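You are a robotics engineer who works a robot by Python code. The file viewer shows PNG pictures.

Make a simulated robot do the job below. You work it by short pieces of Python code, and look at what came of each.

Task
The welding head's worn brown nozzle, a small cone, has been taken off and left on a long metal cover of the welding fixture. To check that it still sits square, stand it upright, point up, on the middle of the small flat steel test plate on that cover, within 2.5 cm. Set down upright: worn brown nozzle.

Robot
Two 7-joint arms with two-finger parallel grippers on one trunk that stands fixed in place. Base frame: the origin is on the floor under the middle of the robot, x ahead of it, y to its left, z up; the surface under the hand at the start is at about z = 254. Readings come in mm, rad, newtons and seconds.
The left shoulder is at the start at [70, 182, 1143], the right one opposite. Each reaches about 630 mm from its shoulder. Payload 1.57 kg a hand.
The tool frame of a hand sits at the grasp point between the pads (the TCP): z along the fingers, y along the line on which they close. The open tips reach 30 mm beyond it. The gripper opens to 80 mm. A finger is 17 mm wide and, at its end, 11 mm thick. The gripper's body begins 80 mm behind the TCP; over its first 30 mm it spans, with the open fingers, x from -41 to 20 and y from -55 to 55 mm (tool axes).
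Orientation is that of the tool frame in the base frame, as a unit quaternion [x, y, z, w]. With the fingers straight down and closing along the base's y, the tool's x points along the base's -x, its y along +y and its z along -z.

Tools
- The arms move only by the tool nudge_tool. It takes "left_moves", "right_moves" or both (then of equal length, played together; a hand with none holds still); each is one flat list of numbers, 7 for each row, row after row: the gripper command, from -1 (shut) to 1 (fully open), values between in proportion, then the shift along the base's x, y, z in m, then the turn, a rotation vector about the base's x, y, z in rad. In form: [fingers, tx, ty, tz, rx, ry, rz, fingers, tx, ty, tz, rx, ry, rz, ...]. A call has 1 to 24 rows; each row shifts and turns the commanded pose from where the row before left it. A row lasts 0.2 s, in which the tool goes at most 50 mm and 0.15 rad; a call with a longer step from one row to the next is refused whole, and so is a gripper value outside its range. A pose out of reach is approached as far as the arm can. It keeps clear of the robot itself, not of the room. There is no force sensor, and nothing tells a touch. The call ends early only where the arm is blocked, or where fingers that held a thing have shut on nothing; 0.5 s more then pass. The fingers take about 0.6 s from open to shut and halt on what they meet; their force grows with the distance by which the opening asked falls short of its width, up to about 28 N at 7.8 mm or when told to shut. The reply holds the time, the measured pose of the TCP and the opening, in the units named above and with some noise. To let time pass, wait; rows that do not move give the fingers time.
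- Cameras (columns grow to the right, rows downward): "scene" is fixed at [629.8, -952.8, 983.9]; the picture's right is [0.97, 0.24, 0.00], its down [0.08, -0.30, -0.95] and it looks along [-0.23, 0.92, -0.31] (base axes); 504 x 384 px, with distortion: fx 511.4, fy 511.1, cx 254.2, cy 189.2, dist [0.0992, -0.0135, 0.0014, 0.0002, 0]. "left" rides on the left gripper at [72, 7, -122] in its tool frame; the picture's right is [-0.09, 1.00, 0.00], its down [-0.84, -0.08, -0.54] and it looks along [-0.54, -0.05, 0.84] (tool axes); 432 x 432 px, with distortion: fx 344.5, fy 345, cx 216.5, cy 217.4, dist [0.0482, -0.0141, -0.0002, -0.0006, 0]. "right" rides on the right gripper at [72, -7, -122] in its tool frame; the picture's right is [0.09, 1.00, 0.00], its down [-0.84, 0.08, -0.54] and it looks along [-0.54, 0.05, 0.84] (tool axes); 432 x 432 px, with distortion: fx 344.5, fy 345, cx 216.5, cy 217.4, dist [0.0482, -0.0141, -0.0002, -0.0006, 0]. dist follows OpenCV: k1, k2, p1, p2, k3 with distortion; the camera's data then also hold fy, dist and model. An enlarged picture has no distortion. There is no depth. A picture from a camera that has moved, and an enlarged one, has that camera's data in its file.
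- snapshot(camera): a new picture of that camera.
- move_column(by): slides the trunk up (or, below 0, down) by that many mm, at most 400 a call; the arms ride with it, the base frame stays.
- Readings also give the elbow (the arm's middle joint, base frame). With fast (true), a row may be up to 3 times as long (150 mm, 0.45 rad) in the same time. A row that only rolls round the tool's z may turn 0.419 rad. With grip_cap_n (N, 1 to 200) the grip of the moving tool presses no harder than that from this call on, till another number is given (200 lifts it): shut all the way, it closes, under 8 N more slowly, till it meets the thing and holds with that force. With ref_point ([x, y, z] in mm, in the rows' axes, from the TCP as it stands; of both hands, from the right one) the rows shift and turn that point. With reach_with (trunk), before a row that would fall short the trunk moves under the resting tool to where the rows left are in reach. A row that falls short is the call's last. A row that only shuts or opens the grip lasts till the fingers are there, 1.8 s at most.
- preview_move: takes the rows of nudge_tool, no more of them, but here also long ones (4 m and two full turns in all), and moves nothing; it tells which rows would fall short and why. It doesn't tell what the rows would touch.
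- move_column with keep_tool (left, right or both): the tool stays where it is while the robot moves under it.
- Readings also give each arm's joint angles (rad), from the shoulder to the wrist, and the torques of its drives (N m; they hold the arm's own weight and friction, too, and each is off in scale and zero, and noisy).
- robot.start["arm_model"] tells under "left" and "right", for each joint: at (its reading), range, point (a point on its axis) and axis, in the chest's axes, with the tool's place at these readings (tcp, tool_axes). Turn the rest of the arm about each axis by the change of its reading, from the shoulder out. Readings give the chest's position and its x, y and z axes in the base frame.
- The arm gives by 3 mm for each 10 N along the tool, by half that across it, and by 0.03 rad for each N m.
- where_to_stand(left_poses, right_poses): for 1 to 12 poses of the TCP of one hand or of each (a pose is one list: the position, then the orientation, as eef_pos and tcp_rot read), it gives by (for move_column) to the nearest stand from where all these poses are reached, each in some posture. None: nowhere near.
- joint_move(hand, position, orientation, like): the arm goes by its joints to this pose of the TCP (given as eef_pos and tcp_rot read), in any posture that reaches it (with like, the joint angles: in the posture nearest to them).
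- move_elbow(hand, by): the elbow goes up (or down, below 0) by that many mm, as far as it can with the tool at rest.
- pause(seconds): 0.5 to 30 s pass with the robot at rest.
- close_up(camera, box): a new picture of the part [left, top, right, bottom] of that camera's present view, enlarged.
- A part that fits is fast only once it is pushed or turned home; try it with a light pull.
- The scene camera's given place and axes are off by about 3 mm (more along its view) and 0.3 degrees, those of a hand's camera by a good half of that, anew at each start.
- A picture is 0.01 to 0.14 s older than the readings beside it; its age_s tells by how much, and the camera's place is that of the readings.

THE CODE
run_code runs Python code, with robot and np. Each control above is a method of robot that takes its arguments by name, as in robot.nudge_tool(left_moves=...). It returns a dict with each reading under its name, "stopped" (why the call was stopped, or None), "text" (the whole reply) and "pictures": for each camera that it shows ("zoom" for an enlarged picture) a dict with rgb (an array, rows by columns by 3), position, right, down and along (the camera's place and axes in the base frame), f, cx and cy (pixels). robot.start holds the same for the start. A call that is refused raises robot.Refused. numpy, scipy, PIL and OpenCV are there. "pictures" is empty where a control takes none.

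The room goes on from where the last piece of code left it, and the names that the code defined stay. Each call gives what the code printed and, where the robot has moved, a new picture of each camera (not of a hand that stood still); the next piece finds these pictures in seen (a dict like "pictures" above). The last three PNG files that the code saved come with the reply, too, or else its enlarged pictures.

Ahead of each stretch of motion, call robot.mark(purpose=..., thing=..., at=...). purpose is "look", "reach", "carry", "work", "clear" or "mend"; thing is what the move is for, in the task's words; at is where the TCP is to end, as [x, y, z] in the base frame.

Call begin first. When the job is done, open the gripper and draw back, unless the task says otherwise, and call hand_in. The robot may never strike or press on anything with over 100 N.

Request:
begin()

```text
The code runs in /workdir/runs/start0.
time: 0.0
left_eef_pos: [274.7, -39.1, 896.8]
left_tcp_rot: [0.001, 1.0, 0.001, -0.001]
left_gripper_width: 80.0
left_joint angles: [0.99, -0.052, -1.201, 1.759, 1.016, -2.011, 1.573]
left_joint torques: [5.28, -1.76, 2.61, 1.27, -0.02, -0.01, 0.02]
left_elbow: [255.6, 152.5, 1028.4]
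right_eef_pos: [201.7, -289.9, 893.3]
right_tcp_rot: [-0.001, 1.0, 0.0, -0.002]
right_gripper_width: 79.9
right_joint angles: [-0.703, 1.086, 0.663, 2.515, 1.276, -1.806, 0.599]
right_joint torques: [1.61, 2.43, 2.04, 0.42, 0.04, 0.0, 0.01]
right_elbow: [24.4, -382.2, 1062.3]
trunk travel left (down, up): [-781.0, 159.0]
chest position: [2.4, -2.4, 1143.3]
chest axes: [[1.0, 0.0, -0.0015], [0.0, 1.0, 0.0018], [0.0015, -0.0018, 1.0]]
at 0 s; pictures: scene, right, left
```

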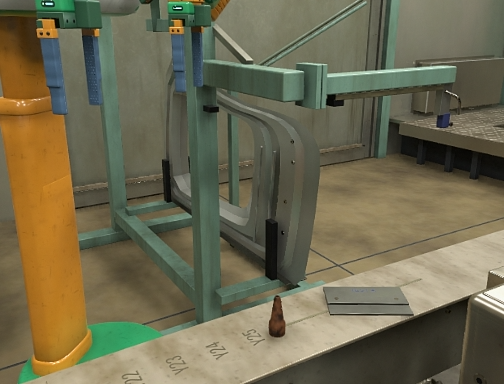

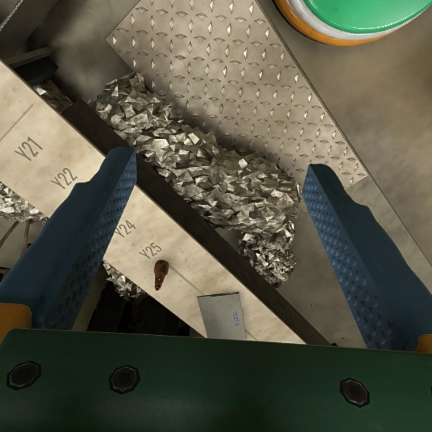

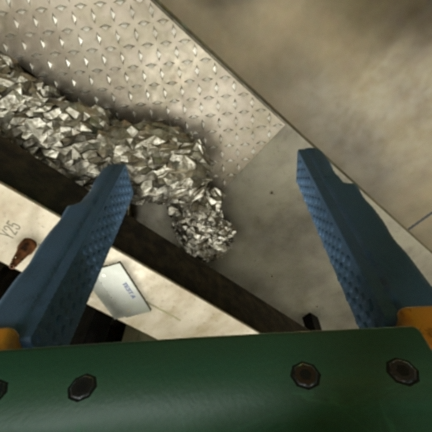

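```python
import cv2
from PIL import Image
S=robot.start
print(S.keys())
for k,p in S['pictures'].items():
    print(k,{a:b for a,b in p.items() if a!='rgb'})
print(S['arm_model'])
z1=robot.close_up(camera='scene',box=[235,275,319,359])
z2=robot.close_up(camera='scene',box=[305,240,431,366])
z3=robot.close_up(camera='right',box=[125,225,275,375])
for z in (z1,z2,z3):
    print(z['text']); print({a:b for a,b in z['pictures']['zoom'].items() if a!='rgb'}, z['pictures']['zoom']['rgb'].shape)
```

```text
dict_keys(['stopped', 'text', 'time', 'left_eef_pos', 'left_tcp_rot', 'left_gripper_width', 'left_joint angles', 'left_joint torques', 'left_elbow', 'right_eef_pos', 'right_tcp_rot', 'right_gripper_width', 'right_joint angles', 'right_joint torques', 'right_elbow', 'trunk travel left (down, up)', 'chest position', 'chest axes', 'pictures', 'arm_model'])
scene {'position': array([ 629.8, -952.8,  983.9]), 'right': array([0.9695, 0.245 , 0.    ]), 'down': array([ 0.0759, -0.3002, -0.9509]), 'along': array([-0.2329,  0.9219, -0.3096]), 'f': 511.4, 'cx': 254.2, 'cy': 189.2, 'fy': 511.1, 'dist': array([ 0.0992, -0.0135,  0.0014,  0.0002,  0.    ]), 'model': 'radial', 'age_s': 0.049}
right {'position': array([ 129.8, -296.9, 1016.2]), 'right': array([-0.093 ,  0.9957,  0.0047]), 'down': array([0.8384, 0.0757, 0.5397]), 'along': array([ 0.5371,  0.0541, -0.8418]), 'f': 344.5, 'cx': 216.5, 'cy': 217.4, 'fy': 345.0, 'dist': array([ 0.0482, -0.0141, -0.0002, -0.0006,  0.    ]), 'model': 'radial', 'age_s': 0.02}
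left {'position': array([ 203.5,  -32.2, 1017.7]), 'right': array([0.092 , 0.9957, 0.0012]), 'down': array([ 0.8375, -0.0781,  0.5409]), 'along': array([ 0.5386, -0.0487, -0.8412]), 'f': 344.5, 'cx': 216.5, 'cy': 217.4, 'fy': 345.0, 'dist': array([ 0.0482, -0.0141, -0.0002, -0.0006,  0.    ]), 'model': 'radial', 'age_s': 0.014}
{'left': {'at': [0.98978, -0.05253, -1.20009, 1.75947, 1.01561, -2.01132, 1.57307], 'range': [[-1.15192, 2.96706], [-0.40143, 2.56563], [-2.56563, 2.56563], [0.03491, 2.51327], [-2.86234, 2.86234], [-2.00713, 2.00713], [-3.00197, 3.00197]], 'point': [[68.3, 131.9, -0.3], [68.3, 184.1, -0.4], [123.1, 180.6, -36.3], [254.3, 151.6, -112.4], [273.2, 88.2, -95.4], [272.9, -35.6, -36.7], [273.0, -35.8, -91.7]], 'axis': [[0.0, -1.0, 0.0018], [0.5477, 0.0015, 0.8367], [-0.8355, 0.0535, 0.5469], [-0.5264, -0.3632, -0.7687], [0.0021, 0.9036, -0.4284], [-1.0, 0.0015, -0.0016], [-0.0016, 0.0021, 1.0]], 'slides': [False, False, False, False, False, False, False], 'tcp': [273.3, -36.1, -246.7], 'tool_axes': [[-1.0, -0.0007, -0.0016], [-0.0007, 1.0, -0.0021], [0.0016, -0.0021, -1.0]]}, 'right': {'at': [-0.70389, 1.08594, 0.66392, 2.51484, 1.27549, -1.80711, 0.59847], 'range': [[-1.15192, 2.96706], [-0.40143, 2.56563], [-2.56563, 2.56563], [0.03491, 2.51327], [-2.86234, 2.86234], [-2.00713, 2.00713], [-3.00197, 3.00197]], 'point': [[68.3, -127.7, 0.1], [68.3, -179.9, 0.2], [48.6, -238.0, -23.0], [23.9, -379.7, -79.2], [89.0, -361.2, -70.5], [199.1, -286.0, -38.6], [199.1, -286.1, -93.6]], 'axis': [[0.0, -1.0, 0.0018], [-0.7633, 0.0012, 0.6461], [-0.3011, -0.8854, -0.3541], [-0.0202, -0.3654, 0.9306], [0.803, 0.5486, 0.2328], [0.5639, -0.8258, 0.0007], [-0.0007, -0.0013, -1.0]], 'slides': [False, False, False, False, False, False, False], 'tcp': [199.0, -286.3, -248.6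], 'tool_axes': [[-1.0, -0.0006, 0.0007], [-0.0006, 1.0, -0.0013], [-0.0007, -0.0013, -1.0]]}}
4.64 times; it has an f, cx and cy of its own
{'position': array([ 629.8, -952.8,  983.9]), 'right': array([0.9695, 0.245 , 0.    ]), 'down': array([ 0.0759, -0.3002, -0.9509]), 'along': array([-0.2329,  0.9219, -0.3096]), 'f': 2374.7, 'cx': 146.6, 'cy': -396.8, 'age_s': 0.049} (383, 504, 3)
3.08 times; it has an f, cx and cy of its own
{'position': array([ 629.8, -952.8,  983.9]), 'right': array([0.9695, 0.245 , 0.    ]), 'down': array([ 0.0759, -0.3002, -0.9509]), 'along': array([-0.2329,  0.9219, -0.3096]), 'f': 1573.9, 'cx': -93.8, 'cy': -154.3, 'age_s': 0.049} (383, 504, 3)
2.89 times; it has an f, cx and cy of its own
{'position': array([ 129.8, -296.9, 1016.2]), 'right': array([-0.093 ,  0.9957,  0.0047]), 'down': array([0.8384, 0.0757, 0.5397]), 'along': array([ 0.5371,  0.0541, -0.8418]), 'f': 994.8, 'cx': 263.2, 'cy': -20.1, 'age_s': 0.02} (432, 432, 3)
at 0 s; pictures: 002_zoom.png, 003_zoom.png, 004_zoom.png
```

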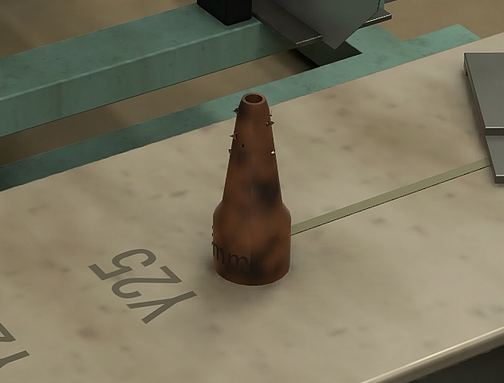

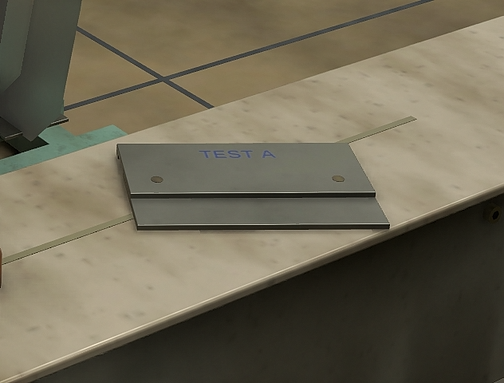

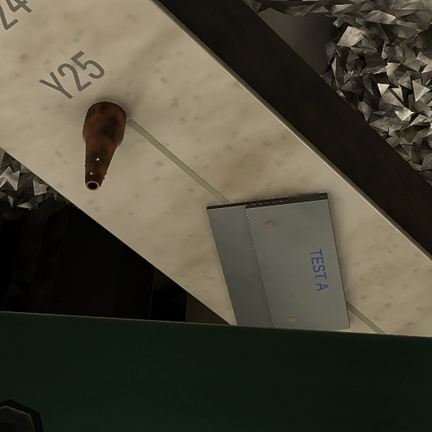

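```python
def ray(p,u,v):
    if 'dist' in p and p.get('dist') is not None:
        K=np.array([[p['f'],0,p['cx']],[0,p.get('fy',p['f']),p['cy']],[0,0,1]])
        x,y=cv2.undistortPoints(np.array([[[u,v]]],float),K,np.array(p['dist']))[0,0]
    else:
        x=(u-p['cx'])/p['f']; y=(v-p['cy'])/p['f']
    d=x*np.array(p['right'])+y*np.array(p['down'])+np.array(p['along'])
    return np.array(p['position'],float), d/np.linalg.norm(d)
def tri(*rays):
    A=np.zeros((3,3));b=np.zeros(3)
    for o,d in rays:
        M=np.eye(3)-np.outer(d,d);A+=M;b+=M@o
    X=np.linalg.solve(A,b)
    return X,[round(float(np.linalg.norm(np.cross(X-o,d))),1) for o,d in rays]
def onz(r,z):
    o,d=r; return o+d*(z-o[2])/d[2]
def proj(p,X):
    X=np.atleast_2d(X)-p['position']
    c=np.stack([X@p['right'],X@p['down'],X@p['along']],1)
    if 'dist' in p and p.get('dist') is not None:
        K=np.array([[p['f'],0,p['cx']],[0,p.get('fy',p['f']),p['cy']],[0,0,1]])
        return cv2.projectPoints(c,np.zeros(3),np.zeros(3),K,np.array(p['dist']))[0][:,0]
    return np.stack([c[:,0]/c[:,2]*p['f']+p['cx'],c[:,1]/c[:,2]*p['f']+p['cy']],1)
Z1,Z2,Z3=[z['pictures']['zoom'] for z in (z1,z2,z3)]
print('tip',tri(ray(Z1,254,98.5),ray(Z3,92.5,185)))
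print('rivet L',tri(ray(Z2,157,179.5),ray(Z3,270,224.5)))
print('rivet R',tri(ray(Z2,338.5,179),ray(Z3,291.5,320)))
print('corner near L',tri(ray(Z2,137,225),ray(Z3,207,208)))
print('corner far L',tri(ray(Z2,117,144),ray(Z3,327.5,198)))
z4=robot.close_up(camera='scene',box=[315,275,375,325])
z5=robot.close_up(camera='scene',box=[365,275,425,325])
z6=robot.close_up(camera='left',box=[80,250,160,330])
Z4,Z5,Z6=[z['pictures']['zoom'] for z in (z4,z5,z6)]
```

```text
tip (array([ 510.14749708, -350.11808695,  632.52207465]), [0.4, 0.4])
rivet L (array([ 581.51894715, -248.87796956,  583.68429165]), [1.0, 1.0])
rivet R (array([ 669.0966065 , -226.03481928,  583.54077741]), [0.9, 0.9])
corner near L (array([ 575.67197692, -287.84692684,  579.6925175 ]), [0.4, 0.4])
corner far L (array([ 557.49664387, -216.3113347 ,  582.69838864]), [0.7, 0.7])
at 0 s; pictures: 005_zoom.png, 006_zoom.png, 007_zoom.png
```

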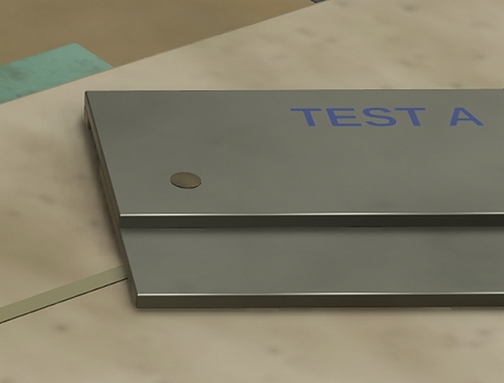

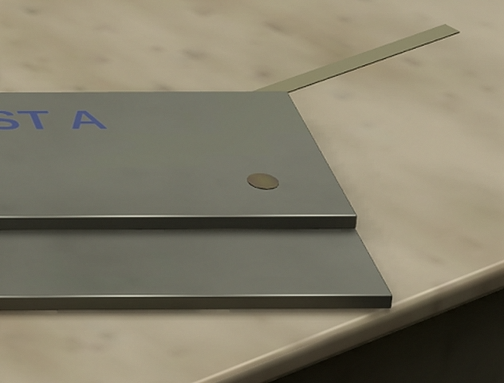

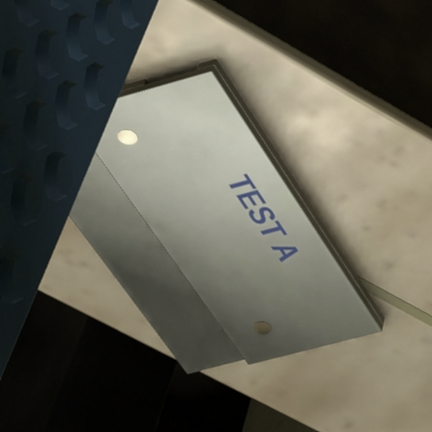

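```python
pts={
'rivL':[ray(Z4,185.5,180),ray(Z3,270,224.5),ray(Z6,127.5,137)],
'rivR':[ray(Z5,263,181),ray(Z3,291.5,320),ray(Z6,263,327.5)],
'farL':[ray(Z4,85,91),ray(Z3,327.5,198.5),ray(Z6,213,71)],
'farR':[ray(Z5,288,92.5),ray(Z6,381,331)],
'stepL':[ray(Z4,120.5,214),ray(Z3,246,208)],
'stepR':[ray(Z5,356,216),ray(Z6,248,364)],
'nearL':[ray(Z4,136,294),ray(Z3,207,209)],
'nearR':[ray(Z5,391.5,295),ray(Z6,188,374)],
}
P={}
for k,v in pts.items():
    P[k],e=tri(*v); print(k,P[k].round(1),e)
for z in (583.5,):
    for k,v in pts.items(): print(k, onz(v[0],z if 'near' not in k else z-3).round(1))
# nozzle profile on the vertical plane through its axis
tip=tri(ray(Z1,254,98.5),ray(Z3,92.5,185))[0]
def onaxisplane(p,u,v,c):
    o,d=ray(p,u,v); n=np.r_[(c-o)[:2],0];n/=np.linalg.norm(n)
    return o+d*((c-o)@n)/(d@n)
for uv in [(241,99),(267,99),(223,198),(281,198),(213,218),(291,218),(213,266),(290,266)]:
    print(uv,onaxisplane(Z1,*uv,tip).round(1))
z7=robot.close_up(camera='left',box=[0,220,70,290])
z8=robot.close_up(camera='right',box=[125,240,197,312])
Z7,Z8=[z['pictures']['zoom'] for z in (z7,z8)]
```

```text
rivL [ 579.5 -251.6  585.2] [1.6, 3.2, 3.5]
rivR [ 666.6 -229.3  585.1] [1.7, 3.4, 3.8]
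farL [ 555.8 -219.3  584.6] [1.6, 3.0, 3.2]
farR [ 672.1 -193.4  584.5] [1.9, 1.9]
stepL [ 570.  -264.4  583.1] [0.5, 0.5]
stepR [ 684.1 -241.2  584.6] [2.2, 2.2]
nearL [ 575.8 -287.9  580.1] [0.6, 0.6]
nearR [ 690.1 -264.2  581.7] [2.1, 2.1]
rivL [ 580.8 -249.8  583.5]
rivR [ 668.4 -226.8  583.5]
farL [ 557.1 -218.6  583.5]
farR [ 673.7 -188.4  583.5]
stepL [ 569.8 -266.   583.5]
stepR [ 685.9 -236.2  583.5]
nearL [ 575.5 -289.5  580.5]
nearR [ 692.  -259.2  580.5]
(241, 99) [ 506.2 -350.9  631.9]
(267, 99) [ 513.6 -349.4  632.2]
(223, 198) [ 501.3 -351.9  598.7]
(281, 198) [ 518.1 -348.5  599.3]
(213, 218) [ 498.5 -352.4  591.8]
(291, 218) [ 521.2 -347.9  592.6]
(213, 266) [ 498.6 -352.4  575.3]
(290, 266) [ 521.2 -347.9  576.1]
at 0 s; pictures: 008_zoom.png, 009_zoom.png
```

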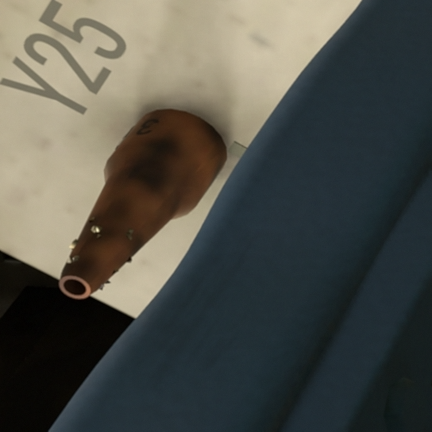

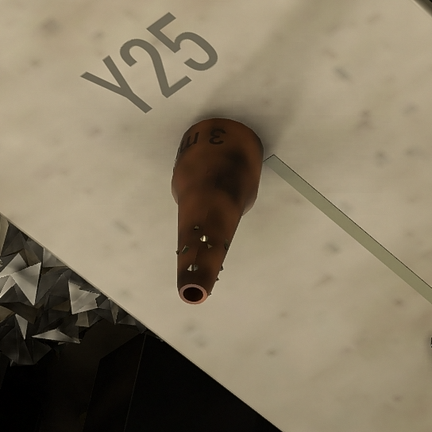

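```python
from scipy.spatial.transform import Rotation as Rot
print('tip',tri(ray(Z1,254,98.5),ray(Z8,193,294)), tri(ray(Z1,254,98.5),ray(Z7,74.5,287)))
sc=S['pictures']['scene']; rc=S['pictures']['right']
for uv in [(30,381),(200,322),(330,283),(500,231),(250,382),(470,297)]:
    print('scene edge',uv,onz(ray(sc,*uv),577).round(0))
for uv in [(0,60),(100,152),(200,247),(300,340),(50,216),(150,297),(335,345),(150,170)]:
    print('right edge',uv,onz(ray(rc,*uv),577).round(0))
R0=Rot.from_quat([0,1,0,0])
def ori(tilt,yaw): return Rot.from_euler('z',yaw,degrees=True)*Rot.from_euler('y',-tilt,degrees=True)*R0
N=np.array([510,-350.]);G=np.array([622.5,-231.])
for tilt in (40,45,50):
  for y1,y2 in ((-20,-5),(-10,-10),(0,0)):
    poses=[]
    for c,yw,z in ((N,y1,607.5),(G,y2,614)):
        R=ori(tilt,yw); h=np.array([np.cos(np.radians(yw)),np.sin(np.radians(yw))])
        p=np.r_[c-14*h,z]
        poses+= [list(p)+list(R.as_quat()), list(p+[0,0,35])+list(R.as_quat()), list(p-70*R.apply([0,0,1]))+list(R.as_quat())]
    print(tilt,y1,y2,robot.where_to_stand(right_poses=[[float(a) for a in q] for q in poses])['text'])
z=robot.close_up(camera='scene',box=[0,0,250,130])
```

```text
tip (array([ 510.28156859, -350.11709951,  632.67631779]), [0.6, 0.6]) (array([ 508.61369139, -354.2963656 ,  633.33833824]), [2.2, 2.2])
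scene edge (30, 381) [ 246. -513.  577.]
scene edge (200, 322) [ 398. -352.  577.]
scene edge (330, 283) [ 566. -192.  577.]
scene edge (500, 231) [872. 117. 577.]
scene edge (250, 382) [ 499. -457.  577.]
scene edge (470, 297) [ 777. -179.  577.]
right edge (0, 60) [ 219. -536.  577.]
right edge (100, 152) [ 321. -434.  577.]
right edge (200, 247) [ 468. -290.  577.]
right edge (300, 340) [677. -81. 577.]
right edge (50, 216) [ 430. -516.  577.]
right edge (150, 297) [ 587. -370.  577.]
right edge (335, 345) [685.  -9. 577.]
right edge (150, 170) [ 341. -368.  577.]
40 -20 -5 by: None
40 -10 -10 by: None
40 0 0 by: None
45 -20 -5 by: -300.0
45 -10 -10 by: -400.0
45 0 0 by: -400.0
50 -20 -5 by: -400.0
50 -10 -10 by: -400.0
50 0 0 by: -400.0
at 0 s; pictures: scene, 019_zoom.png
```

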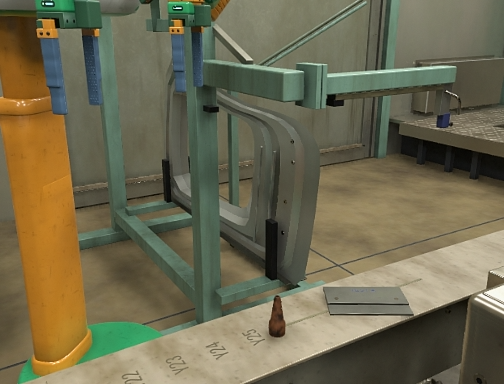

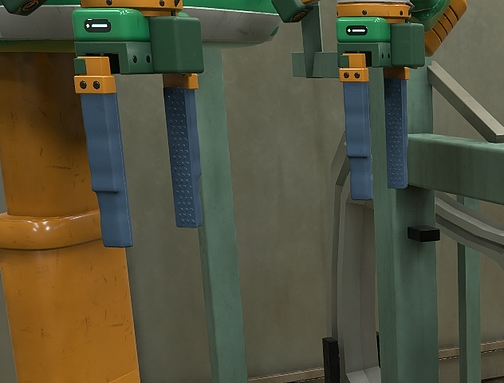

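```python
from scipy.optimize import least_squares
M=S['arm_model']['right']
at=np.array(M['at']);rng=np.array(M['range']);pt=np.array(M['point']);ax=np.array(M['axis'])
ax/=np.linalg.norm(ax,axis=1)[:,None]
CA=np.array(S['chest axes']).T; CP=np.array(S['chest position'])
def fk(q,dz=0):
    R=np.eye(3);t=np.zeros(3);js=[]
    for i in range(7):
        js.append(R@pt[i]+t)
        Ri=Rot.from_rotvec(ax[i]*(q[i]-at[i])).as_matrix()
        t=t+R@(pt[i]-Ri@pt[i]);R=R@Ri
    p=R@np.array(M['tcp'])+t; Rt=R@np.array(M['tool_axes']).T
    w=lambda v:CA@v+CP+[0,0,dz]
    return w(p),CA@Rt,np.array([w(j) for j in js])
def ik(p,R,dz,q0):
    def f(q):
        a,b,_=fk(q,dz)
        return np.r_[a-p,200*(Rot.from_matrix(b)*R.inv()).as_rotvec(),0.5*(q-q0)]
    r=least_squares(f,np.clip(q0,rng[:,0]+1e-3,rng[:,1]-1e-3),bounds=(rng[:,0],rng[:,1]))
    return r.x,np.linalg.norm(r.fun[:6])
print(fk(at)[0],fk(at)[2].round(0))
for tilt in (45,50):
  for dz in (-250,-300,-350,-400):
    q=at.copy()
    for nm,c,yw,z in (('pick',N,-20,607.5),('over',G,-5,640),('place',G,-5,614)):
        R=ori(tilt,yw); h=np.array([np.cos(np.radians(yw)),np.sin(np.radians(yw))])
        p=np.r_[c-14*h,z]
        q,e=ik(p,R,dz,q); js=fk(q,dz)[2]
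        print(tilt,dz,nm,q.round(2),round(e,1),'elbow',js[3].round(0),'wd',np.linalg.norm(js[5]-js[1]).round(0))
```

```text
[ 201.0271  -288.25252  893.88616] [[  71. -130. 1143.]
 [  71. -182. 1143.]
 [  51. -240. 1120.]
 [  26. -382. 1063.]
 [  91. -363. 1072.]
 [ 201. -288. 1104.]
 [ 201. -288. 1049.]]
45 -250 pick [ 0.36  0.55 -0.11  1.51  0.25 -1.1   0.45] 0.0 elbow [ 157. -294.  725.] wd 337.0
45 -250 over [ 0.95  0.21 -0.3   0.79  0.23 -0.92  0.18] 0.0 elbow [ 258. -221.  785.] wd 405.0
45 -250 place [ 0.95  0.18 -0.3   0.64  0.23 -0.78  0.17] 0.0 elbow [ 259. -215.  785.] wd 413.0
45 -300 pick [ 0.43  0.63 -0.12  1.64  0.32 -1.28  0.47] 0.0 elbow [ 166. -308.  690.] wd 320.0
45 -300 over [ 1.01  0.25 -0.33  0.93  0.28 -1.11  0.21] 0.0 elbow [ 262. -230.  747.] wd 395.0
45 -300 place [ 0.97  0.24 -0.34  0.87  0.27 -1.01  0.21] 0.0 elbow [ 259. -227.  740.] wd 400.0
45 -350 pick [-1.15  2.05  0.84  1.71  0.89 -0.82  1.34] 0.0 elbow [ 182. -369.  826.] wd 310.0
45 -350 over [-1.15  2.57  0.75  1.25  1.42 -0.51  0.99] 24.2 elbow [ 252. -288.  856.] wd 367.0
45 -350 place [-1.15  2.57  0.65  1.3   1.32 -0.42  1.14] 33.1 elbow [ 252. -290.  854.] wd 361.0
45 -400 pick [-1.07  2.01  0.97  1.72  1.05 -0.96  1.14] 0.0 elbow [ 172. -372.  784.] wd 308.0
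45 -400 over [-1.15  2.57  0.95  1.14  1.52 -0.7   0.77] 14.4 elbow [ 252. -286.  810.] wd 378.0
45 -400 place [-1.15  2.57  0.84  1.19  1.49 -0.6   0.87] 18.3 elbow [ 252. -287.  808.] wd 373.0
50 -250 pick [ 0.28  0.52 -0.08  1.55  0.17 -1.    0.48] 0.0 elbow [ 145. -290.  717.] wd 332.0
50 -250 over [ 0.85  0.22 -0.28  0.91  0.19 -0.85  0.22] 0.0 elbow [ 246. -224.  767.] wd 397.0
50 -250 place [ 0.85  0.2  -0.29  0.78  0.18 -0.73  0.21] 0.0 elbow [ 246. -219.  767.] wd 406.0
50 -300 pick [ 0.35  0.61 -0.09  1.69  0.25 -1.19  0.5 ] 0.0 elbow [ 153. -306.  682.] wd 312.0
50 -300 over [ 0.91  0.27 -0.32  1.06  0.24 -1.05  0.25] 0.0 elbow [ 251. -234.  730.] wd 385.0
50 -300 place [ 0.87  0.26 -0.32  0.99  0.22 -0.95  0.25] 0.0 elbow [ 248. -231.  723.] wd 391.0
50 -350 pick [-1.15  2.03  0.79  1.78  0.68 -0.81  1.52] 0.0 elbow [ 178. -371.  824.] wd 300.0
50 -350 over [-1.15  2.57  0.71  1.3   1.19 -0.46  1.23] 19.3 elbow [ 252. -289.  855.] wd 362.0
50 -350 place [-1.15  2.57  0.62  1.35  1.03 -0.39  1.43] 29.6 elbow [ 252. -290.  854.] wd 356.0
50 -400 pick [-1.09  1.96  0.96  1.81  0.87 -0.95  1.27] 0.0 elbow [ 166. -377.  778.] wd 295.0
50 -400 over [-1.15  2.57  0.92  1.19  1.38 -0.64  0.93] 6.9 elbow [ 252. -286.  809.] wd 373.0
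50 -400 place [-1.15  2.57  0.8   1.25  1.3  -0.54  1.07] 12.1 elbow [ 252. -288.  807.] wd 367.0
at 0 s; pictures: none, as the robot has not moved
```

```python
def rows_to(p0,Ra,p1,Rb,g0,g1=None,n=None,step=40,rstep=0.12,ease=True):
    if g1 is None:g1=g0
    d=np.array(p1,float)-p0; rv=(Rb*Ra.inv()).as_rotvec()
    if n is None: n=max(1,int(np.ceil(max(np.linalg.norm(d)/step,np.linalg.norm(rv)/rstep))))
    s=np.linspace(0,1,n+1)
    if ease and n>2: s=0.6*s+0.4*(3*s**2-2*s**3)
    return [[g0+(g1-g0)*s[i+1],*(d*(s[i+1]-s[i])/1000),*(rv*(s[i+1]-s[i]))] for i in range(n)]
flat=lambda rows:[float(a) for r in rows for a in r]
hv=lambda yw:np.array([np.cos(np.radians(yw)),np.sin(np.radians(yw))])
p0=np.array(S['right_eef_pos']);Rs=Rot.from_quat(S['right_tcp_rot'])
for tilt in (45,48):
  for dz in (-220,-250,-280):
    up=np.array([0,0,-dz])
    Rg=ori(tilt,-18);Rp=ori(tilt,-5)
    pg=np.r_[N-14*hv(-18),607.5]+up; pp=np.r_[G-14*hv(-5),614]+up
    pre=pg-75*Rg.apply([0,0,1])
    rows=rows_to(p0,Rs,pre,Rg,1,n=1)+rows_to(pre,Rg,pg,Rg,1,n=1)+rows_to(pg,Rg,pg+[0,0,35],Rg,1,n=1)+rows_to(pg+[0,0,35],Rg,pp+[0,0,25],Rp,1,n=1)+rows_to(pp+[0,0,25],Rp,pp,Rp,1,n=1)+rows_to(pp,Rp,pp-100*Rp.apply([0,0,1]),Rp,1,n=1)
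    print(tilt,dz,robot.preview_move(right_moves=flat(rows))['text'])
```

```text
45 -220 every row is in reach
45 -250 every row is in reach
45 -280 every row is in reach
48 -220 every row is in reach
48 -250 every row is in reach
48 -280 every row is in reach
at 0 s; pictures: scene
```

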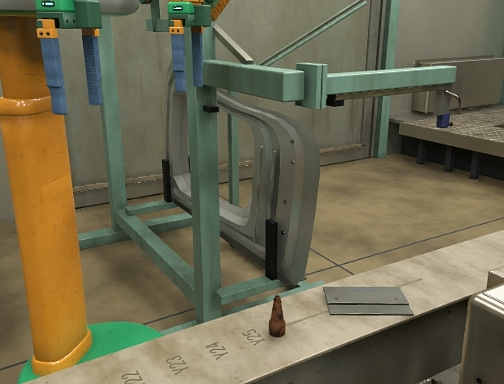

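```python
TILT=47
Rg=ori(TILT,-18);Rp=ori(TILT,-5)
pg=np.r_[N-14*hv(-18),607.5]
pre=pg-65*Rg.apply([0,0,1])
robot.mark(purpose='reach',thing='worn brown nozzle',at=[float(a) for a in pg])
r=robot.move_column(by=-250);print(r['text'])
assert r['stopped'] is None
p0=np.array(r['right_eef_pos']);Rs=Rot.from_quat(r['right_tcp_rot'])
rows=rows_to(p0,Rs,pre,Rg,1,0.4,n=9)
print(robot.preview_move(right_moves=flat(rows))['text'])
r=robot.nudge_tool(right_moves=flat(rows));print(r['text']);print(pre,Rg.as_quat())
```

```text
time: 3.5
left_eef_pos: [276.0, -38.5, 647.1]
left_tcp_rot: [0.001, 1.0, 0.001, -0.001]
left_gripper_width: 80.0
left_joint angles: [0.99, -0.054, -1.199, 1.758, 1.016, -2.014, 1.574]
left_joint torques: [4.73, -1.32, 2.4, 1.07, -0.1, 0.05, -0.02]
left_elbow: [258.6, 146.6, 781.7]
right_eef_pos: [200.3, -289.1, 645.0]
right_tcp_rot: [-0.001, 1.0, 0.001, -0.002]
right_gripper_width: 79.9
right_joint angles: [-0.702, 1.084, 0.667, 2.517, 1.279, -1.812, 0.599]
right_joint torques: [1.1, 2.21, 1.85, 0.21, -0.04, 0.07, -0.03]
right_elbow: [26.4, -380.1, 814.8]
trunk travel left (down, up): [-531.0, 409.0]
chest position: [1.7, -2.2, 893.6]
chest axes: [[1.0, 0.0, -0.0013], [0.0, 1.0, 0.0018], [0.0013, -0.0018, 1.0]]
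every row is in reach
time: 5.8
left_eef_pos: [275.2, -39.1, 646.8]
left_tcp_rot: [0.001, 1.0, 0.002, -0.001]
left_gripper_width: 80.0
left_joint angles: [0.988, -0.054, -1.201, 1.761, 1.014, -2.012, 1.576]
left_joint torques: [5.19, -1.95, 2.67, 1.23, 0.01, 0.0, 0.01]
left_elbow: [258.6, 146.6, 781.7]
right_eef_pos: [453.1, -331.1, 649.8]
right_tcp_rot: [0.145, 0.906, -0.062, 0.393]
right_gripper_width: 55.9
right_joint angles: [0.225, 0.974, -0.318, 1.944, 0.398, -1.173, 0.885]
right_joint torques: [4.37, 3.24, 3.27, 1.49, -0.48, 0.48, 0.03]
right_elbow: [119.0, -358.5, 772.1]
right joints allow a turn about the tool's z of: [3.491, -4.363]
trunk travel left (down, up): [-531.0, 409.0]
chest position: [2.1, -2.1, 893.4]
chest axes: [[1.0, 0.0, -0.0022], [0.0, 1.0, 0.0018], [0.0022, -0.0018, 1.0]]
[ 451.47389304 -330.9837151   651.8298934 ] [ 0.1434598   0.90576954 -0.0623781   0.39383981]
at 6 s; pictures: scene, right, left
```

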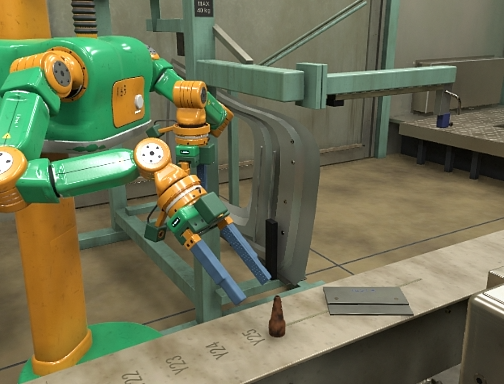

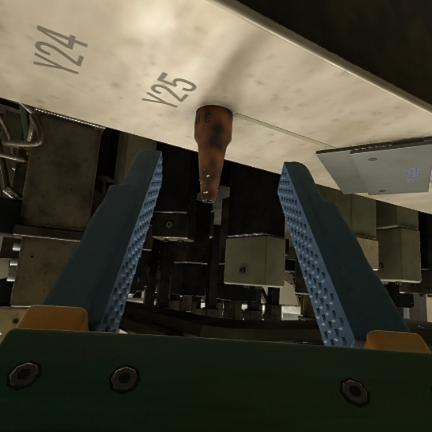

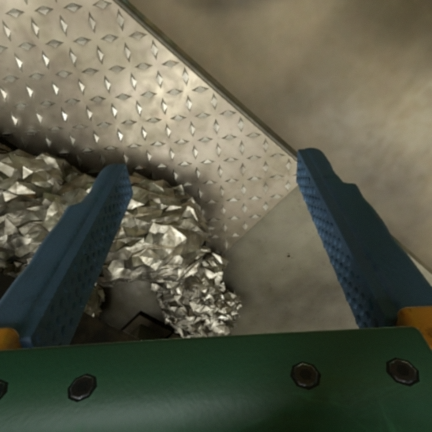

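```python
rA=r
A1=robot.close_up(camera='right',box=[145,85,295,235])['pictures']['zoom']
A2=robot.close_up(camera='scene',box=[190,240,316,345])['pictures']['zoom']
A3=robot.close_up(camera='right',box=[305,110,431,236])['pictures']['zoom']
print('tip pred',proj(A1,tip),proj(A2,tip))
print('base pred',proj(A1,np.r_[tip[:2]-11.5*hv(-18),576.5]))
pT=np.array(r['right_eef_pos']);RT=Rot.from_quat(r['right_tcp_rot'])
for sy in (-1,1):
    for sx in (-1,1):
        X=pT+RT.apply([sx*8.5,sy*27.95,30]);print(sy,sx,X.round(1),proj(A1,X).round(1),proj(A2,X).round(1))
for k in P: print(k,proj(A3,onz(pts[k][0],583.5 if 'near' not in k else 580.5)).round(1))
```

```text
tip pred [[186.77710867 320.33471977]] [[342.76107585 205.99658086]]
base pred [[208.51535422  39.84006189]]
-1 -1 [ 470.7 -366.3  635.5] [[ 32.6 279.3]] [[227.4 207.2]]
-1 1 [ 459.7 -362.6  623. ] [[ 32.4 185.5]] [[201.2 228.5]]
1 -1 [ 488.1 -313.1  635.5] [[356.2 306.3]] [[306.5 145. ]]
1 1 [ 477.1 -309.5  623.1] [[374.2 215.5]] [[280.8 165.8]]
rivL [[234.7 156.8]]
rivR [[268.8 268.1]]
farL [[437.7 106.5]]
farR [[418.  272.9]]
stepL [[159.6 139.8]]
stepR [[221.8 284.4]]
nearL [[ 41.6 139.9]]
nearR [[136.6 280. ]]
at 6 s; pictures: 032_zoom.png, 033_zoom.png, 034_zoom.png
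```

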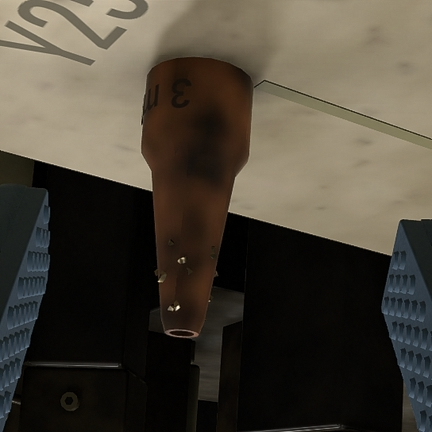

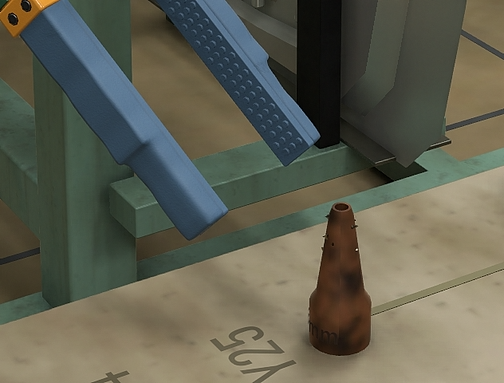

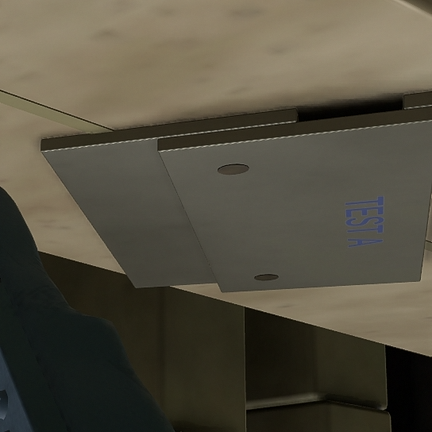

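```python
B1=robot.close_up(camera='right',box=[120,130,192,202])['pictures']['zoom']
B2=robot.close_up(camera='right',box=[250,145,322,217])['pictures']['zoom']
B3=robot.close_up(camera='scene',box=[210,255,294,319])['pictures']['zoom']
for sy in (-1,1):
    for sx in (-1,1):
        X=pT+RT.apply([sx*8.5,sy*27.95,30]);print(sy,sx,proj(B1 if sy<0 else B2,X).round(1),proj(B3,X).round(1))
for p in (A1,A3,B1,B2):print(p['position'],p['along'],p['right'])
```

```text
-1 -1 [[217.1 313.7]] [[218.  248.6]]
-1 1 [[216.8 117.6]] [[175.3 283.2]]
1 -1 [[112.4 280.5]] [[346.8 147.2]]
1 1 [[150.   91.1]] [[305.  181.1]]
[ 320.4 -293.4  681. ] [ 0.9487 -0.2592 -0.1806] [ 0.251   0.9657 -0.0671]
[ 320.4 -293.4  681. ] [ 0.9487 -0.2592 -0.1806] [ 0.251   0.9657 -0.0671]
[ 320.4 -293.4  681. ] [ 0.9487 -0.2592 -0.1806] [ 0.251   0.9657 -0.0671]
[ 320.4 -293.4  681. ] [ 0.9487 -0.2592 -0.1806] [ 0.251   0.9657 -0.0671]
at 6 s; pictures: 035_zoom.png, 036_zoom.png, 037_zoom.png
```

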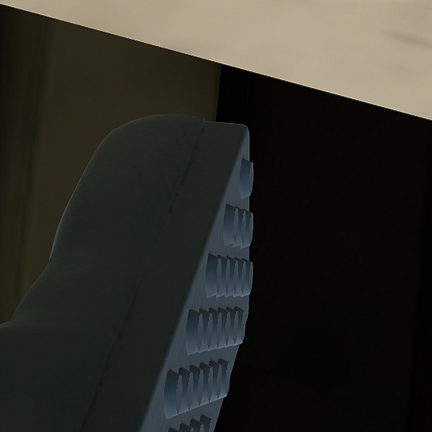

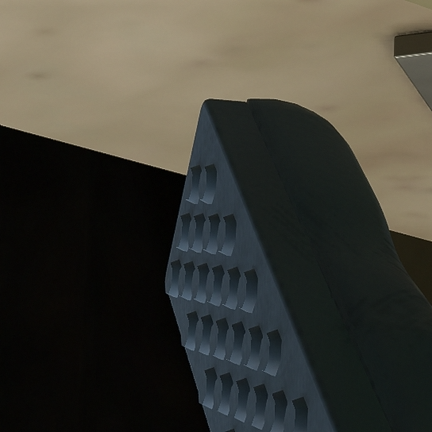

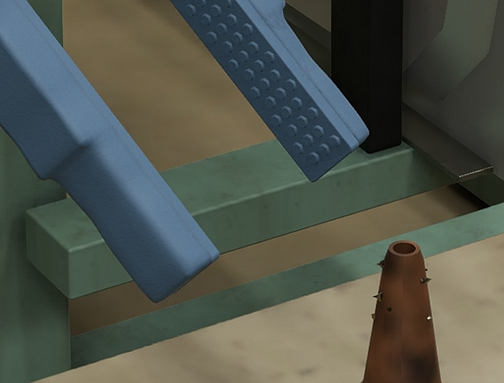

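```python
obs=[] # (cam, pic, name, uv, sigma_px)
def add(cam,p,d,s=1.5):
    for k,uv in d.items(): obs.append((cam,p,k,np.array(uv,float),s))
add('s',Z1,{'tip':(254,98.5)})
add('s',Z4,{'rivL':(185.5,180),'farL':(85,91),'stepL':(120.5,214),'nearL':(136,294)})
add('s',Z5,{'rivR':(263,181),'farR':(288,92.5),'stepR':(356,216),'nearR':(391.5,295)})
add('s',B3,{'f++':(311,182),'f+-':(353,149),'f--':(219,254)},2.5)
add('r0',Z8,{'tip':(193,294)})
add('r0',Z3,{'rivL':(270,224.5),'rivR':(291.5,320),'farL':(327.5,198.5),'stepL':(246,208),'nearL':(207,209)},1)
add('l0',Z7,{'tip':(74.5,287)})
add('l0',Z6,{'rivL':(127.5,137),'rivR':(263,327.5),'farL':(213,71),'farR':(381,331),'stepR':(248,364),'nearR':(188,374)})
add('r1',A1,{'tip':(181,333.5)})
add('r1',A3,{'rivL':(233,169.5),'rivR':(266,277),'stepL':(158,151),'stepR':(221,292.5),'nearL':(41,151),'nearR':(135,288),'farR':(421,281)})
add('rm',B1,{'f-+':(248,124),'f--':(249,318)},3)
add('rm',B2,{'f++':(206,99),'f+-':(166,288)},3)
names=['tip']+list(P)
X0=np.array([tip]+[P[k] for k in P])
def corr(p,e):
    Rc=np.stack([p['right'],p['down'],p['along']],1)
    Rn=Rc@Rot.from_rotvec(e[3:]).as_matrix()
    q=dict(p);q['position']=p['position']+Rc@e[:3];q['right'],q['down'],q['along']=Rn.T
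    return q
sig={'s':np.r_[3,3,5,[0.005]*3],'rm':np.r_[1.8,1.8,3,[0.003]*3],'l0':np.r_[1.8,1.8,3,[0.004]*3],'r0':np.r_[[0.5]*3,[0.002]*3],'r1':np.r_[[0.5]*3,[0.002]*3]}
def solveBA():
    keys=list(sig)
    def unpack(x):
        E={k:x[6*i:6*i+6]*sig[k] for i,k in enumerate(keys)}
        n=6*len(keys)
        X=dict(zip(names,X0+x[n:n+3*len(names)].reshape(-1,3)))
        hw,fx,fz=x[-3:]
        for a,sy in (('+',1),('-',-1)):
            for b,sx in (('+',1),('-',-1)):
                X['f'+a+b]=pT+RT.apply([sx*(8.5+fx),sy*(28.5+hw),30+fz])
        return E,X
    def f(x):
        E,X=unpack(x);res=[x[:6*len(keys)],x[-3:]/[1,0.4,0.5]]
        for cam,p,k,uv,s in obs:
            e=E[cam]+(E['rm'] if cam[0]=='r' and cam!='rm' else 0)
            res.append((proj(corr(p,e),X[k])[0]-uv)/s)
        zt=np.array([X[k][2] for k in ('farL','farR','stepL','stepR','rivL','rivR')])
        res.append((zt-zt.mean())/0.3)
        return np.concatenate(res)
    s=least_squares(f,np.zeros(6*len(keys)+3*len(names)+3))
    E,X=unpack(s.x)
    C=np.linalg.inv(s.jac.T@s.jac);n=6*len(keys)
    print('cost',s.cost,len(s.fun),'sd tip',np.sqrt(np.diag(C))[n:n+3].round(2),s.x[-3:].round(2))
    for k in E:print(k,E[k][:3].round(1),np.degrees(E[k][3:]).round(2))
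    for k in X:print(k,X[k].round(1))
    return E,X
E,X=solveBA()
A1c=corr(A1,E['rm']+E['r1']);Z1c=corr(Z1,E['s'])
for uv in [(213,218),(291,218),(213,266),(290,266),(223,198),(281,198)]: print(uv,onaxisplane(Z1c,*uv,X['tip']).round(1))
for uv in [(148,73),(253,82),(141,148),(249,157)]: print(uv,onaxisplane(A1c,*uv,X['tip']).round(1))
def nearbase(p,uv,c,rad=11.3):
    n=np.r_[(c-p['position'])[:2],0];n/=np.linalg.norm(n)
    return onaxisplane(p,*uv,c-rad*n)
print(nearbase(Z1c,(251.5,285.5),X['tip']),nearbase(A1c,(201,57.5),X['tip']))
```

```text
cost 7.383861749744107 113 sd tip [0.61 0.62 0.59] [ 0.35 -0.07 -0.12]
s [-0.9  0.5 -0.7] [0.11 0.   0.1 ]
rm [-2.9 -0.6  0.3] [-0.03 -0.17  0.01]
l0 [ 0.3  0.9 -0.9] [-0.13  0.05 -0.25]
r0 [-0.1  0.1  0. ] [-0.03 -0.04 -0.01]
r1 [0.2 0.  0. ] [-0.01  0.02  0.03]
tip [ 509.3 -354.4  635.1]
rivL [ 580.1 -253.7  586.3]
rivR [ 667.2 -231.3  586.3]
farL [ 556.3 -221.5  586. ]
farR [ 672.4 -192.1  586.1]
stepL [ 568.9 -269.7  586.1]
stepR [ 684.5 -240.4  586.2]
nearL [ 574.6 -292.9  583.1]
nearR [ 690.6 -263.4  583.3]
f++ [ 477.3 -308.6  623.3]
f+- [ 488.3 -312.3  635.6]
f-+ [ 459.4 -363.5  623.2]
f-- [ 470.3 -367.1  635.5]
(213, 218) [ 498.2 -356.6  595.1]
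(291, 218) [ 520.7 -352.1  595.8]
(213, 266) [ 498.3 -356.5  578.8]
(290, 266) [ 520.7 -352.1  579.5]
(223, 198) [ 501. -356.  602.]
(281, 198) [ 517.7 -352.7  602.5]
(148, 73) [ 506.  -365.   578.7]
(253, 82) [ 512.7 -343.4  578.8]
(141, 148) [ 506.  -365.1  595.8]
(249, 157) [ 512.7 -343.2  595.9]
[ 511.80764141 -365.37322747  580.0134015 ] [ 498.47435265 -351.0691089   580.19391475]
at 6 s; pictures: none, as the robot has not moved
```

```python
N=np.array([509.3,-354.3]);ZC=580.0;ZP=586.1
Cmid=np.mean([X[k] for k in ('farL','farR','nearL','nearR')],0)[:2]
Cup=np.mean([X[k] for k in ('farL','farR','stepL','stepR')],0)[:2]
G=Cmid+(Cup-Cmid)*7.5/np.linalg.norm(Cup-Cmid);print(Cmid,Cup,G)
pg=np.r_[N-13*hv(-18),610.0]
robot.mark(purpose='reach',thing='worn brown nozzle',at=[float(a) for a in pg])
rows=rows_to(pT,RT,pg,Rg,0.4,0.15,n=5)
r=robot.nudge_tool(right_moves=flat(rows));print(r['text']);print(pg)
C1=robot.close_up(camera='right',box=[140,100,300,260])['pictures']['zoom']
C2=robot.close_up(camera='scene',box=[225,280,320,352])['pictures']['zoom']
```

```text
[ 623.47636589 -242.50338449] [ 620.52435731 -230.92796309] [ 621.62300631 -235.23598755]
time: 7.6
left_eef_pos: [275.3, -39.1, 646.7]
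left_tcp_rot: [0.001, 1.0, 0.002, -0.001]
left_gripper_width: 80.0
left_joint angles: [0.988, -0.054, -1.201, 1.761, 1.014, -2.012, 1.576]
left_joint torques: [5.27, -1.91, 2.66, 1.29, -0.02, -0.02, 0.02]
left_elbow: [258.6, 146.6, 781.7]
right_eef_pos: [496.4, -349.7, 609.3]
right_tcp_rot: [0.144, 0.906, -0.061, 0.394]
right_gripper_width: 45.1
right_joint angles: [0.396, 0.817, -0.417, 1.538, 0.377, -0.958, 0.721]
right_joint torques: [5.49, 3.31, 2.79, 1.77, -0.32, 0.48, 0.03]
right_elbow: [146.6, -333.5, 756.5]
right joints allow a turn about the tool's z of: [5.236, -4.887]
trunk travel left (down, up): [-531.0, 409.0]
chest position: [2.3, -2.1, 893.4]
chest axes: [[1.0, 0.0, -0.0025], [0.0, 1.0, 0.0018], [0.0025, -0.0018, 1.0]]
[ 496.93626529 -350.28277907  610.        ]
at 8 s; pictures: scene, right, 039_zoom.png, 040_zoom.png
```

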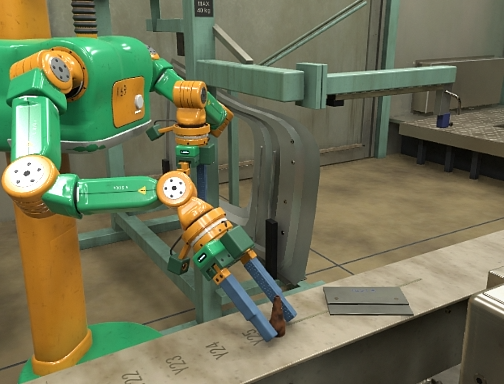

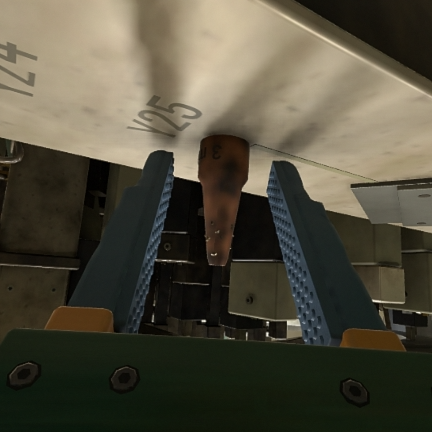

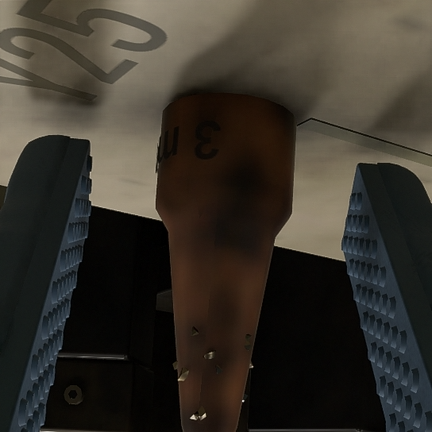

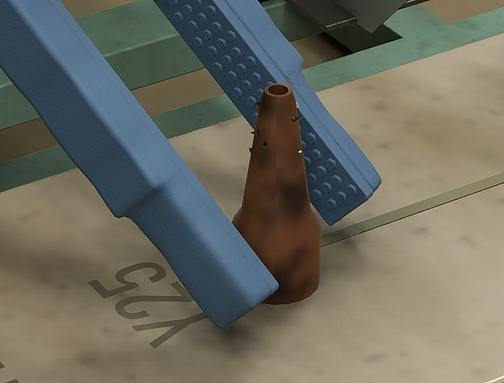

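```python
r=robot.nudge_tool(right_moves=[-1,0,0,0,0,0,0],grip_cap_n=16);print(r['text'])
rG=r
D1=robot.close_up(camera='right',box=[140,120,300,280])['pictures']['zoom']
D2=robot.close_up(camera='scene',box=[225,280,320,352])['pictures']['zoom']
```

```text
time: 9.2
left_eef_pos: [275.2, -39.1, 646.7]
left_tcp_rot: [0.001, 1.0, 0.001, -0.001]
left_gripper_width: 80.0
left_joint angles: [0.988, -0.054, -1.201, 1.759, 1.014, -2.012, 1.574]
left_joint torques: [5.26, -1.28, 2.72, 1.45, -0.02, -0.04, 0.02]
left_elbow: [258.6, 146.6, 781.7]
right_eef_pos: [496.1, -349.2, 611.1]
right_tcp_rot: [0.144, 0.906, -0.063, 0.393]
right_gripper_width: 21.7
right_joint angles: [0.394, 0.817, -0.417, 1.539, 0.372, -0.958, 0.723]
right_joint torques: [4.16, 2.69, 2.12, 1.25, -0.08, 0.11, 0.03]
right_elbow: [146.6, -333.5, 756.5]
right joints allow a turn about the tool's z of: [5.236, -4.887]
trunk travel left (down, up): [-531.0, 409.0]
chest position: [2.0, -1.9, 893.4]
chest axes: [[1.0, -0.0001, -0.0021], [0.0001, 1.0, 0.0016], [0.0021, -0.0016, 1.0]]
at 9 s; pictures: scene, right, 043_zoom.png, 044_zoom.png
```

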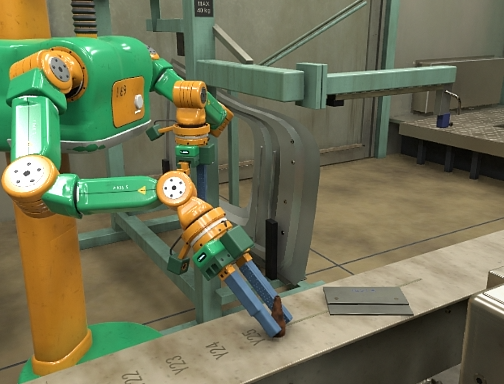

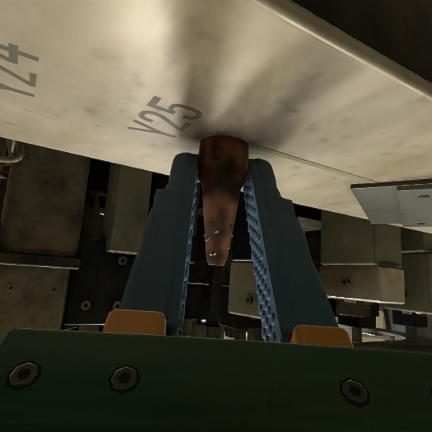

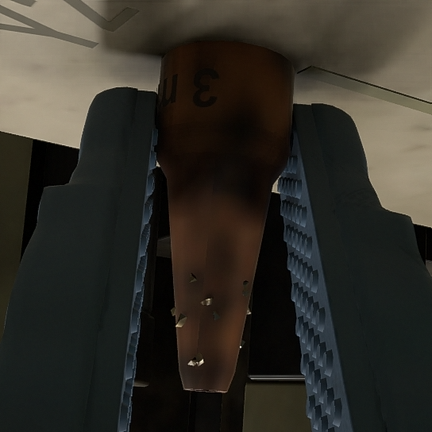

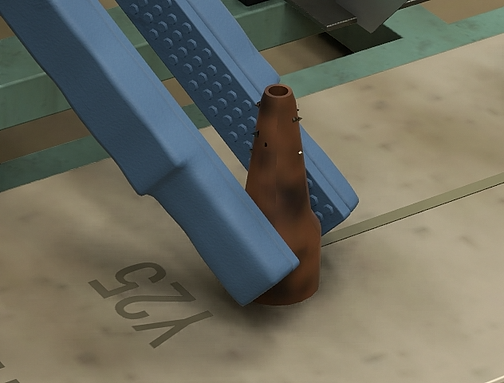

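```python
pG=np.array([496.4,-349.7,610.1])
offw=np.r_[N,ZC]-pG
offt=Rg.inv().apply(offw)
pp=np.r_[G,ZP]-Rp.apply(offt);print(pp)
robot.mark(purpose='carry',thing='worn brown nozzle',at=[float(a) for a in pp])
ss=[0,0,0.04,0.16,0.34,0.54,0.73,0.88,0.97,1.0]
hh=[0,8,20,30,35,36,33,28,21,15]
W=[np.r_[pG[:2]+s*(pp-pG)[:2],pG[2]+h] for s,h in zip(ss,hh)]
rv=(Rp*Rg.inv()).as_rotvec()
rows=[[-1,*((W[i+1]-W[i])/1000),*(rv*(ss[i+1]-ss[i]))] for i in range(len(W)-1)]
pv=robot.preview_move(right_moves=flat(rows+[[-1,0,0,-0.011,0,0,0]]))['text'];print(pv)
if 'every row' in pv:
    r=robot.nudge_tool(right_moves=flat(rows));print(r['text']);print(W[-1],Rp.as_quat())
    E1=robot.close_up(camera='right',box=[140,120,300,280])['pictures']['zoom']
    E2=robot.close_up(camera='scene',box=[315,240,420,320])['pictures']['zoom']
    E3=robot.close_up(camera='right',box=[80,20,340,280])['pictures']['zoom']
```

```text
[ 608.01885763 -233.65575385  616.2       ]
every row is in reach
time: 12.1
left_eef_pos: [275.3, -39.1, 646.7]
left_tcp_rot: [0.001, 1.0, 0.002, -0.001]
left_gripper_width: 80.0
left_joint angles: [0.988, -0.056, -1.203, 1.761, 1.014, -2.014, 1.578]
left_joint torques: [5.3, -1.88, 2.6, 1.35, -0.02, -0.02, 0.04]
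left_elbow: [258.6, 146.6, 781.7]
right_eef_pos: [606.6, -235.7, 624.8]
right_tcp_rot: [0.041, 0.915, -0.017, 0.401]
right_gripper_width: 21.6
right_joint angles: [0.934, 0.34, -0.62, 0.829, 0.405, -0.798, 0.379]
right_joint torques: [8.39, 0.37, 1.48, 1.95, -0.04, 0.59, -0.04]
right_elbow: [250.5, -243.3, 785.3]
right joints allow a turn about the tool's z of: [4.014, -4.014]
trunk travel left (down, up): [-531.0, 409.0]
chest position: [2.6, -1.7, 894.3]
chest axes: [[1.0, 0.0, -0.0031], [0.0, 1.0, 0.0012], [0.0031, -0.0012, 1.0]]
[ 608.01885763 -233.65575385  625.1       ] [ 0.0400016   0.91618724 -0.01739319  0.39836955]
at 12 s; pictures: scene, right, 048_zoom.png, 049_zoom.png, 050_zoom.png
```

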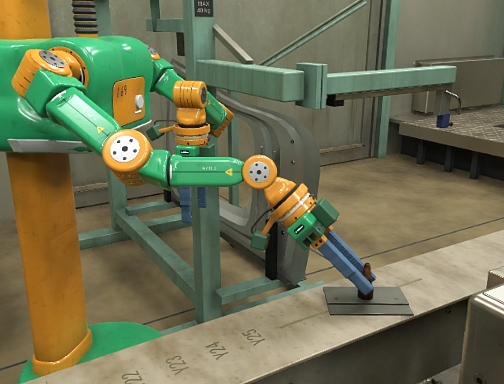

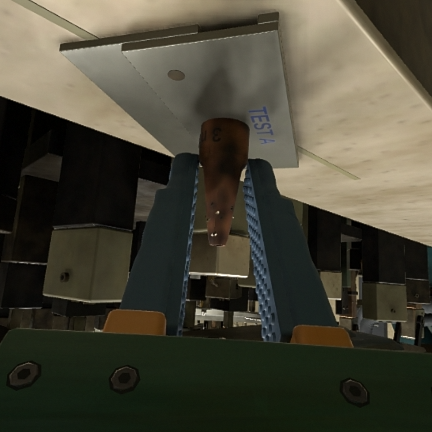

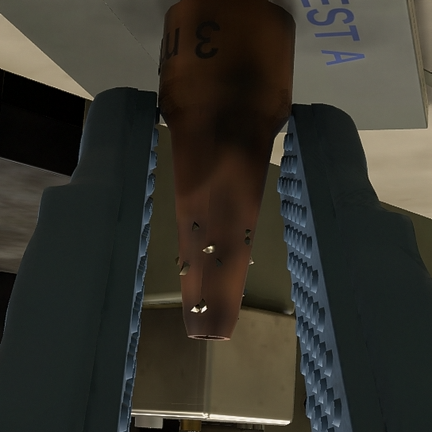

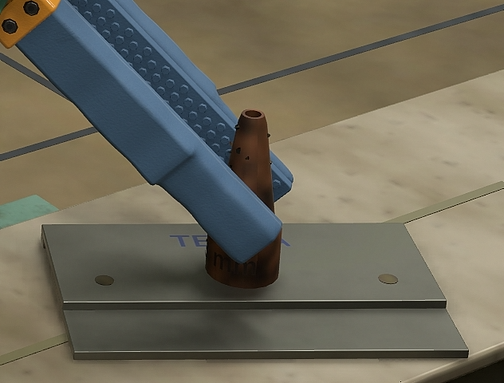

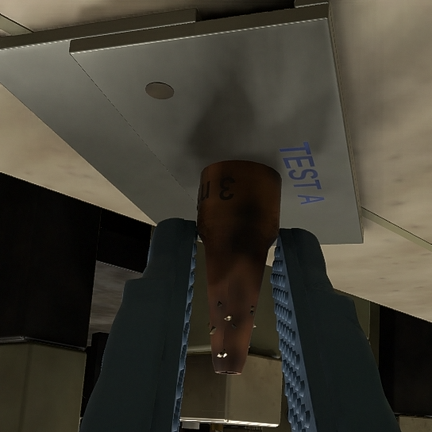

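```python
rH=r
E1c,E3c=[corr(p,E['rm']) for p in (E1,E3)];E2c=corr(E2,E['s'])
for k in ('rivL','stepL','farL','farR'):print(k,proj(E3c,X[k]).round(1),proj(E2c,X[k]).round(1))
t2,e=tri(ray(E1c,208.5,337),ray(E2c,253,114));print('tip',t2,e)
b2,e=tri(ray(E3c,241.5,171.5),ray(E2c,242,271));print('base',b2,e)
print((t2-b2),np.linalg.norm(t2-b2))
F1=robot.close_up(camera='right',box=[150,105,300,255])['pictures']['zoom']
F2=robot.close_up(camera='scene',box=[325,252,409,316])['pictures']['zoom']
print(F1['position'],E1['position'])
print(proj(corr(F1,E['rm']),t2),proj(corr(F2,E['s']),t2))
```

```text
rivL [[161.8  94.4]] [[104.6 280. ]]
stepL [[71.7 56.6]] [[ 63.5 301.4]]
farL [[332.4  20.2]] [[ 42.  223.9]]
farR [[365.3 246.4]] [[403.5 223. ]]
tip [ 621.82189426 -237.17137986  640.61220683] [0.7, 0.7]
base [ 621.51275934 -236.66760077  584.52547604] [1.3, 1.3]
[ 0.30913492 -0.50377909 56.08673079] 56.08984514117613
[ 469.4 -229.4  655.3] [ 469.4 -229.4  655.3]
[[195.21814746 406.5422378 ]] [[255.33849732  73.40328865]]
at 12 s; pictures: 052_zoom.png, 053_zoom.png
```

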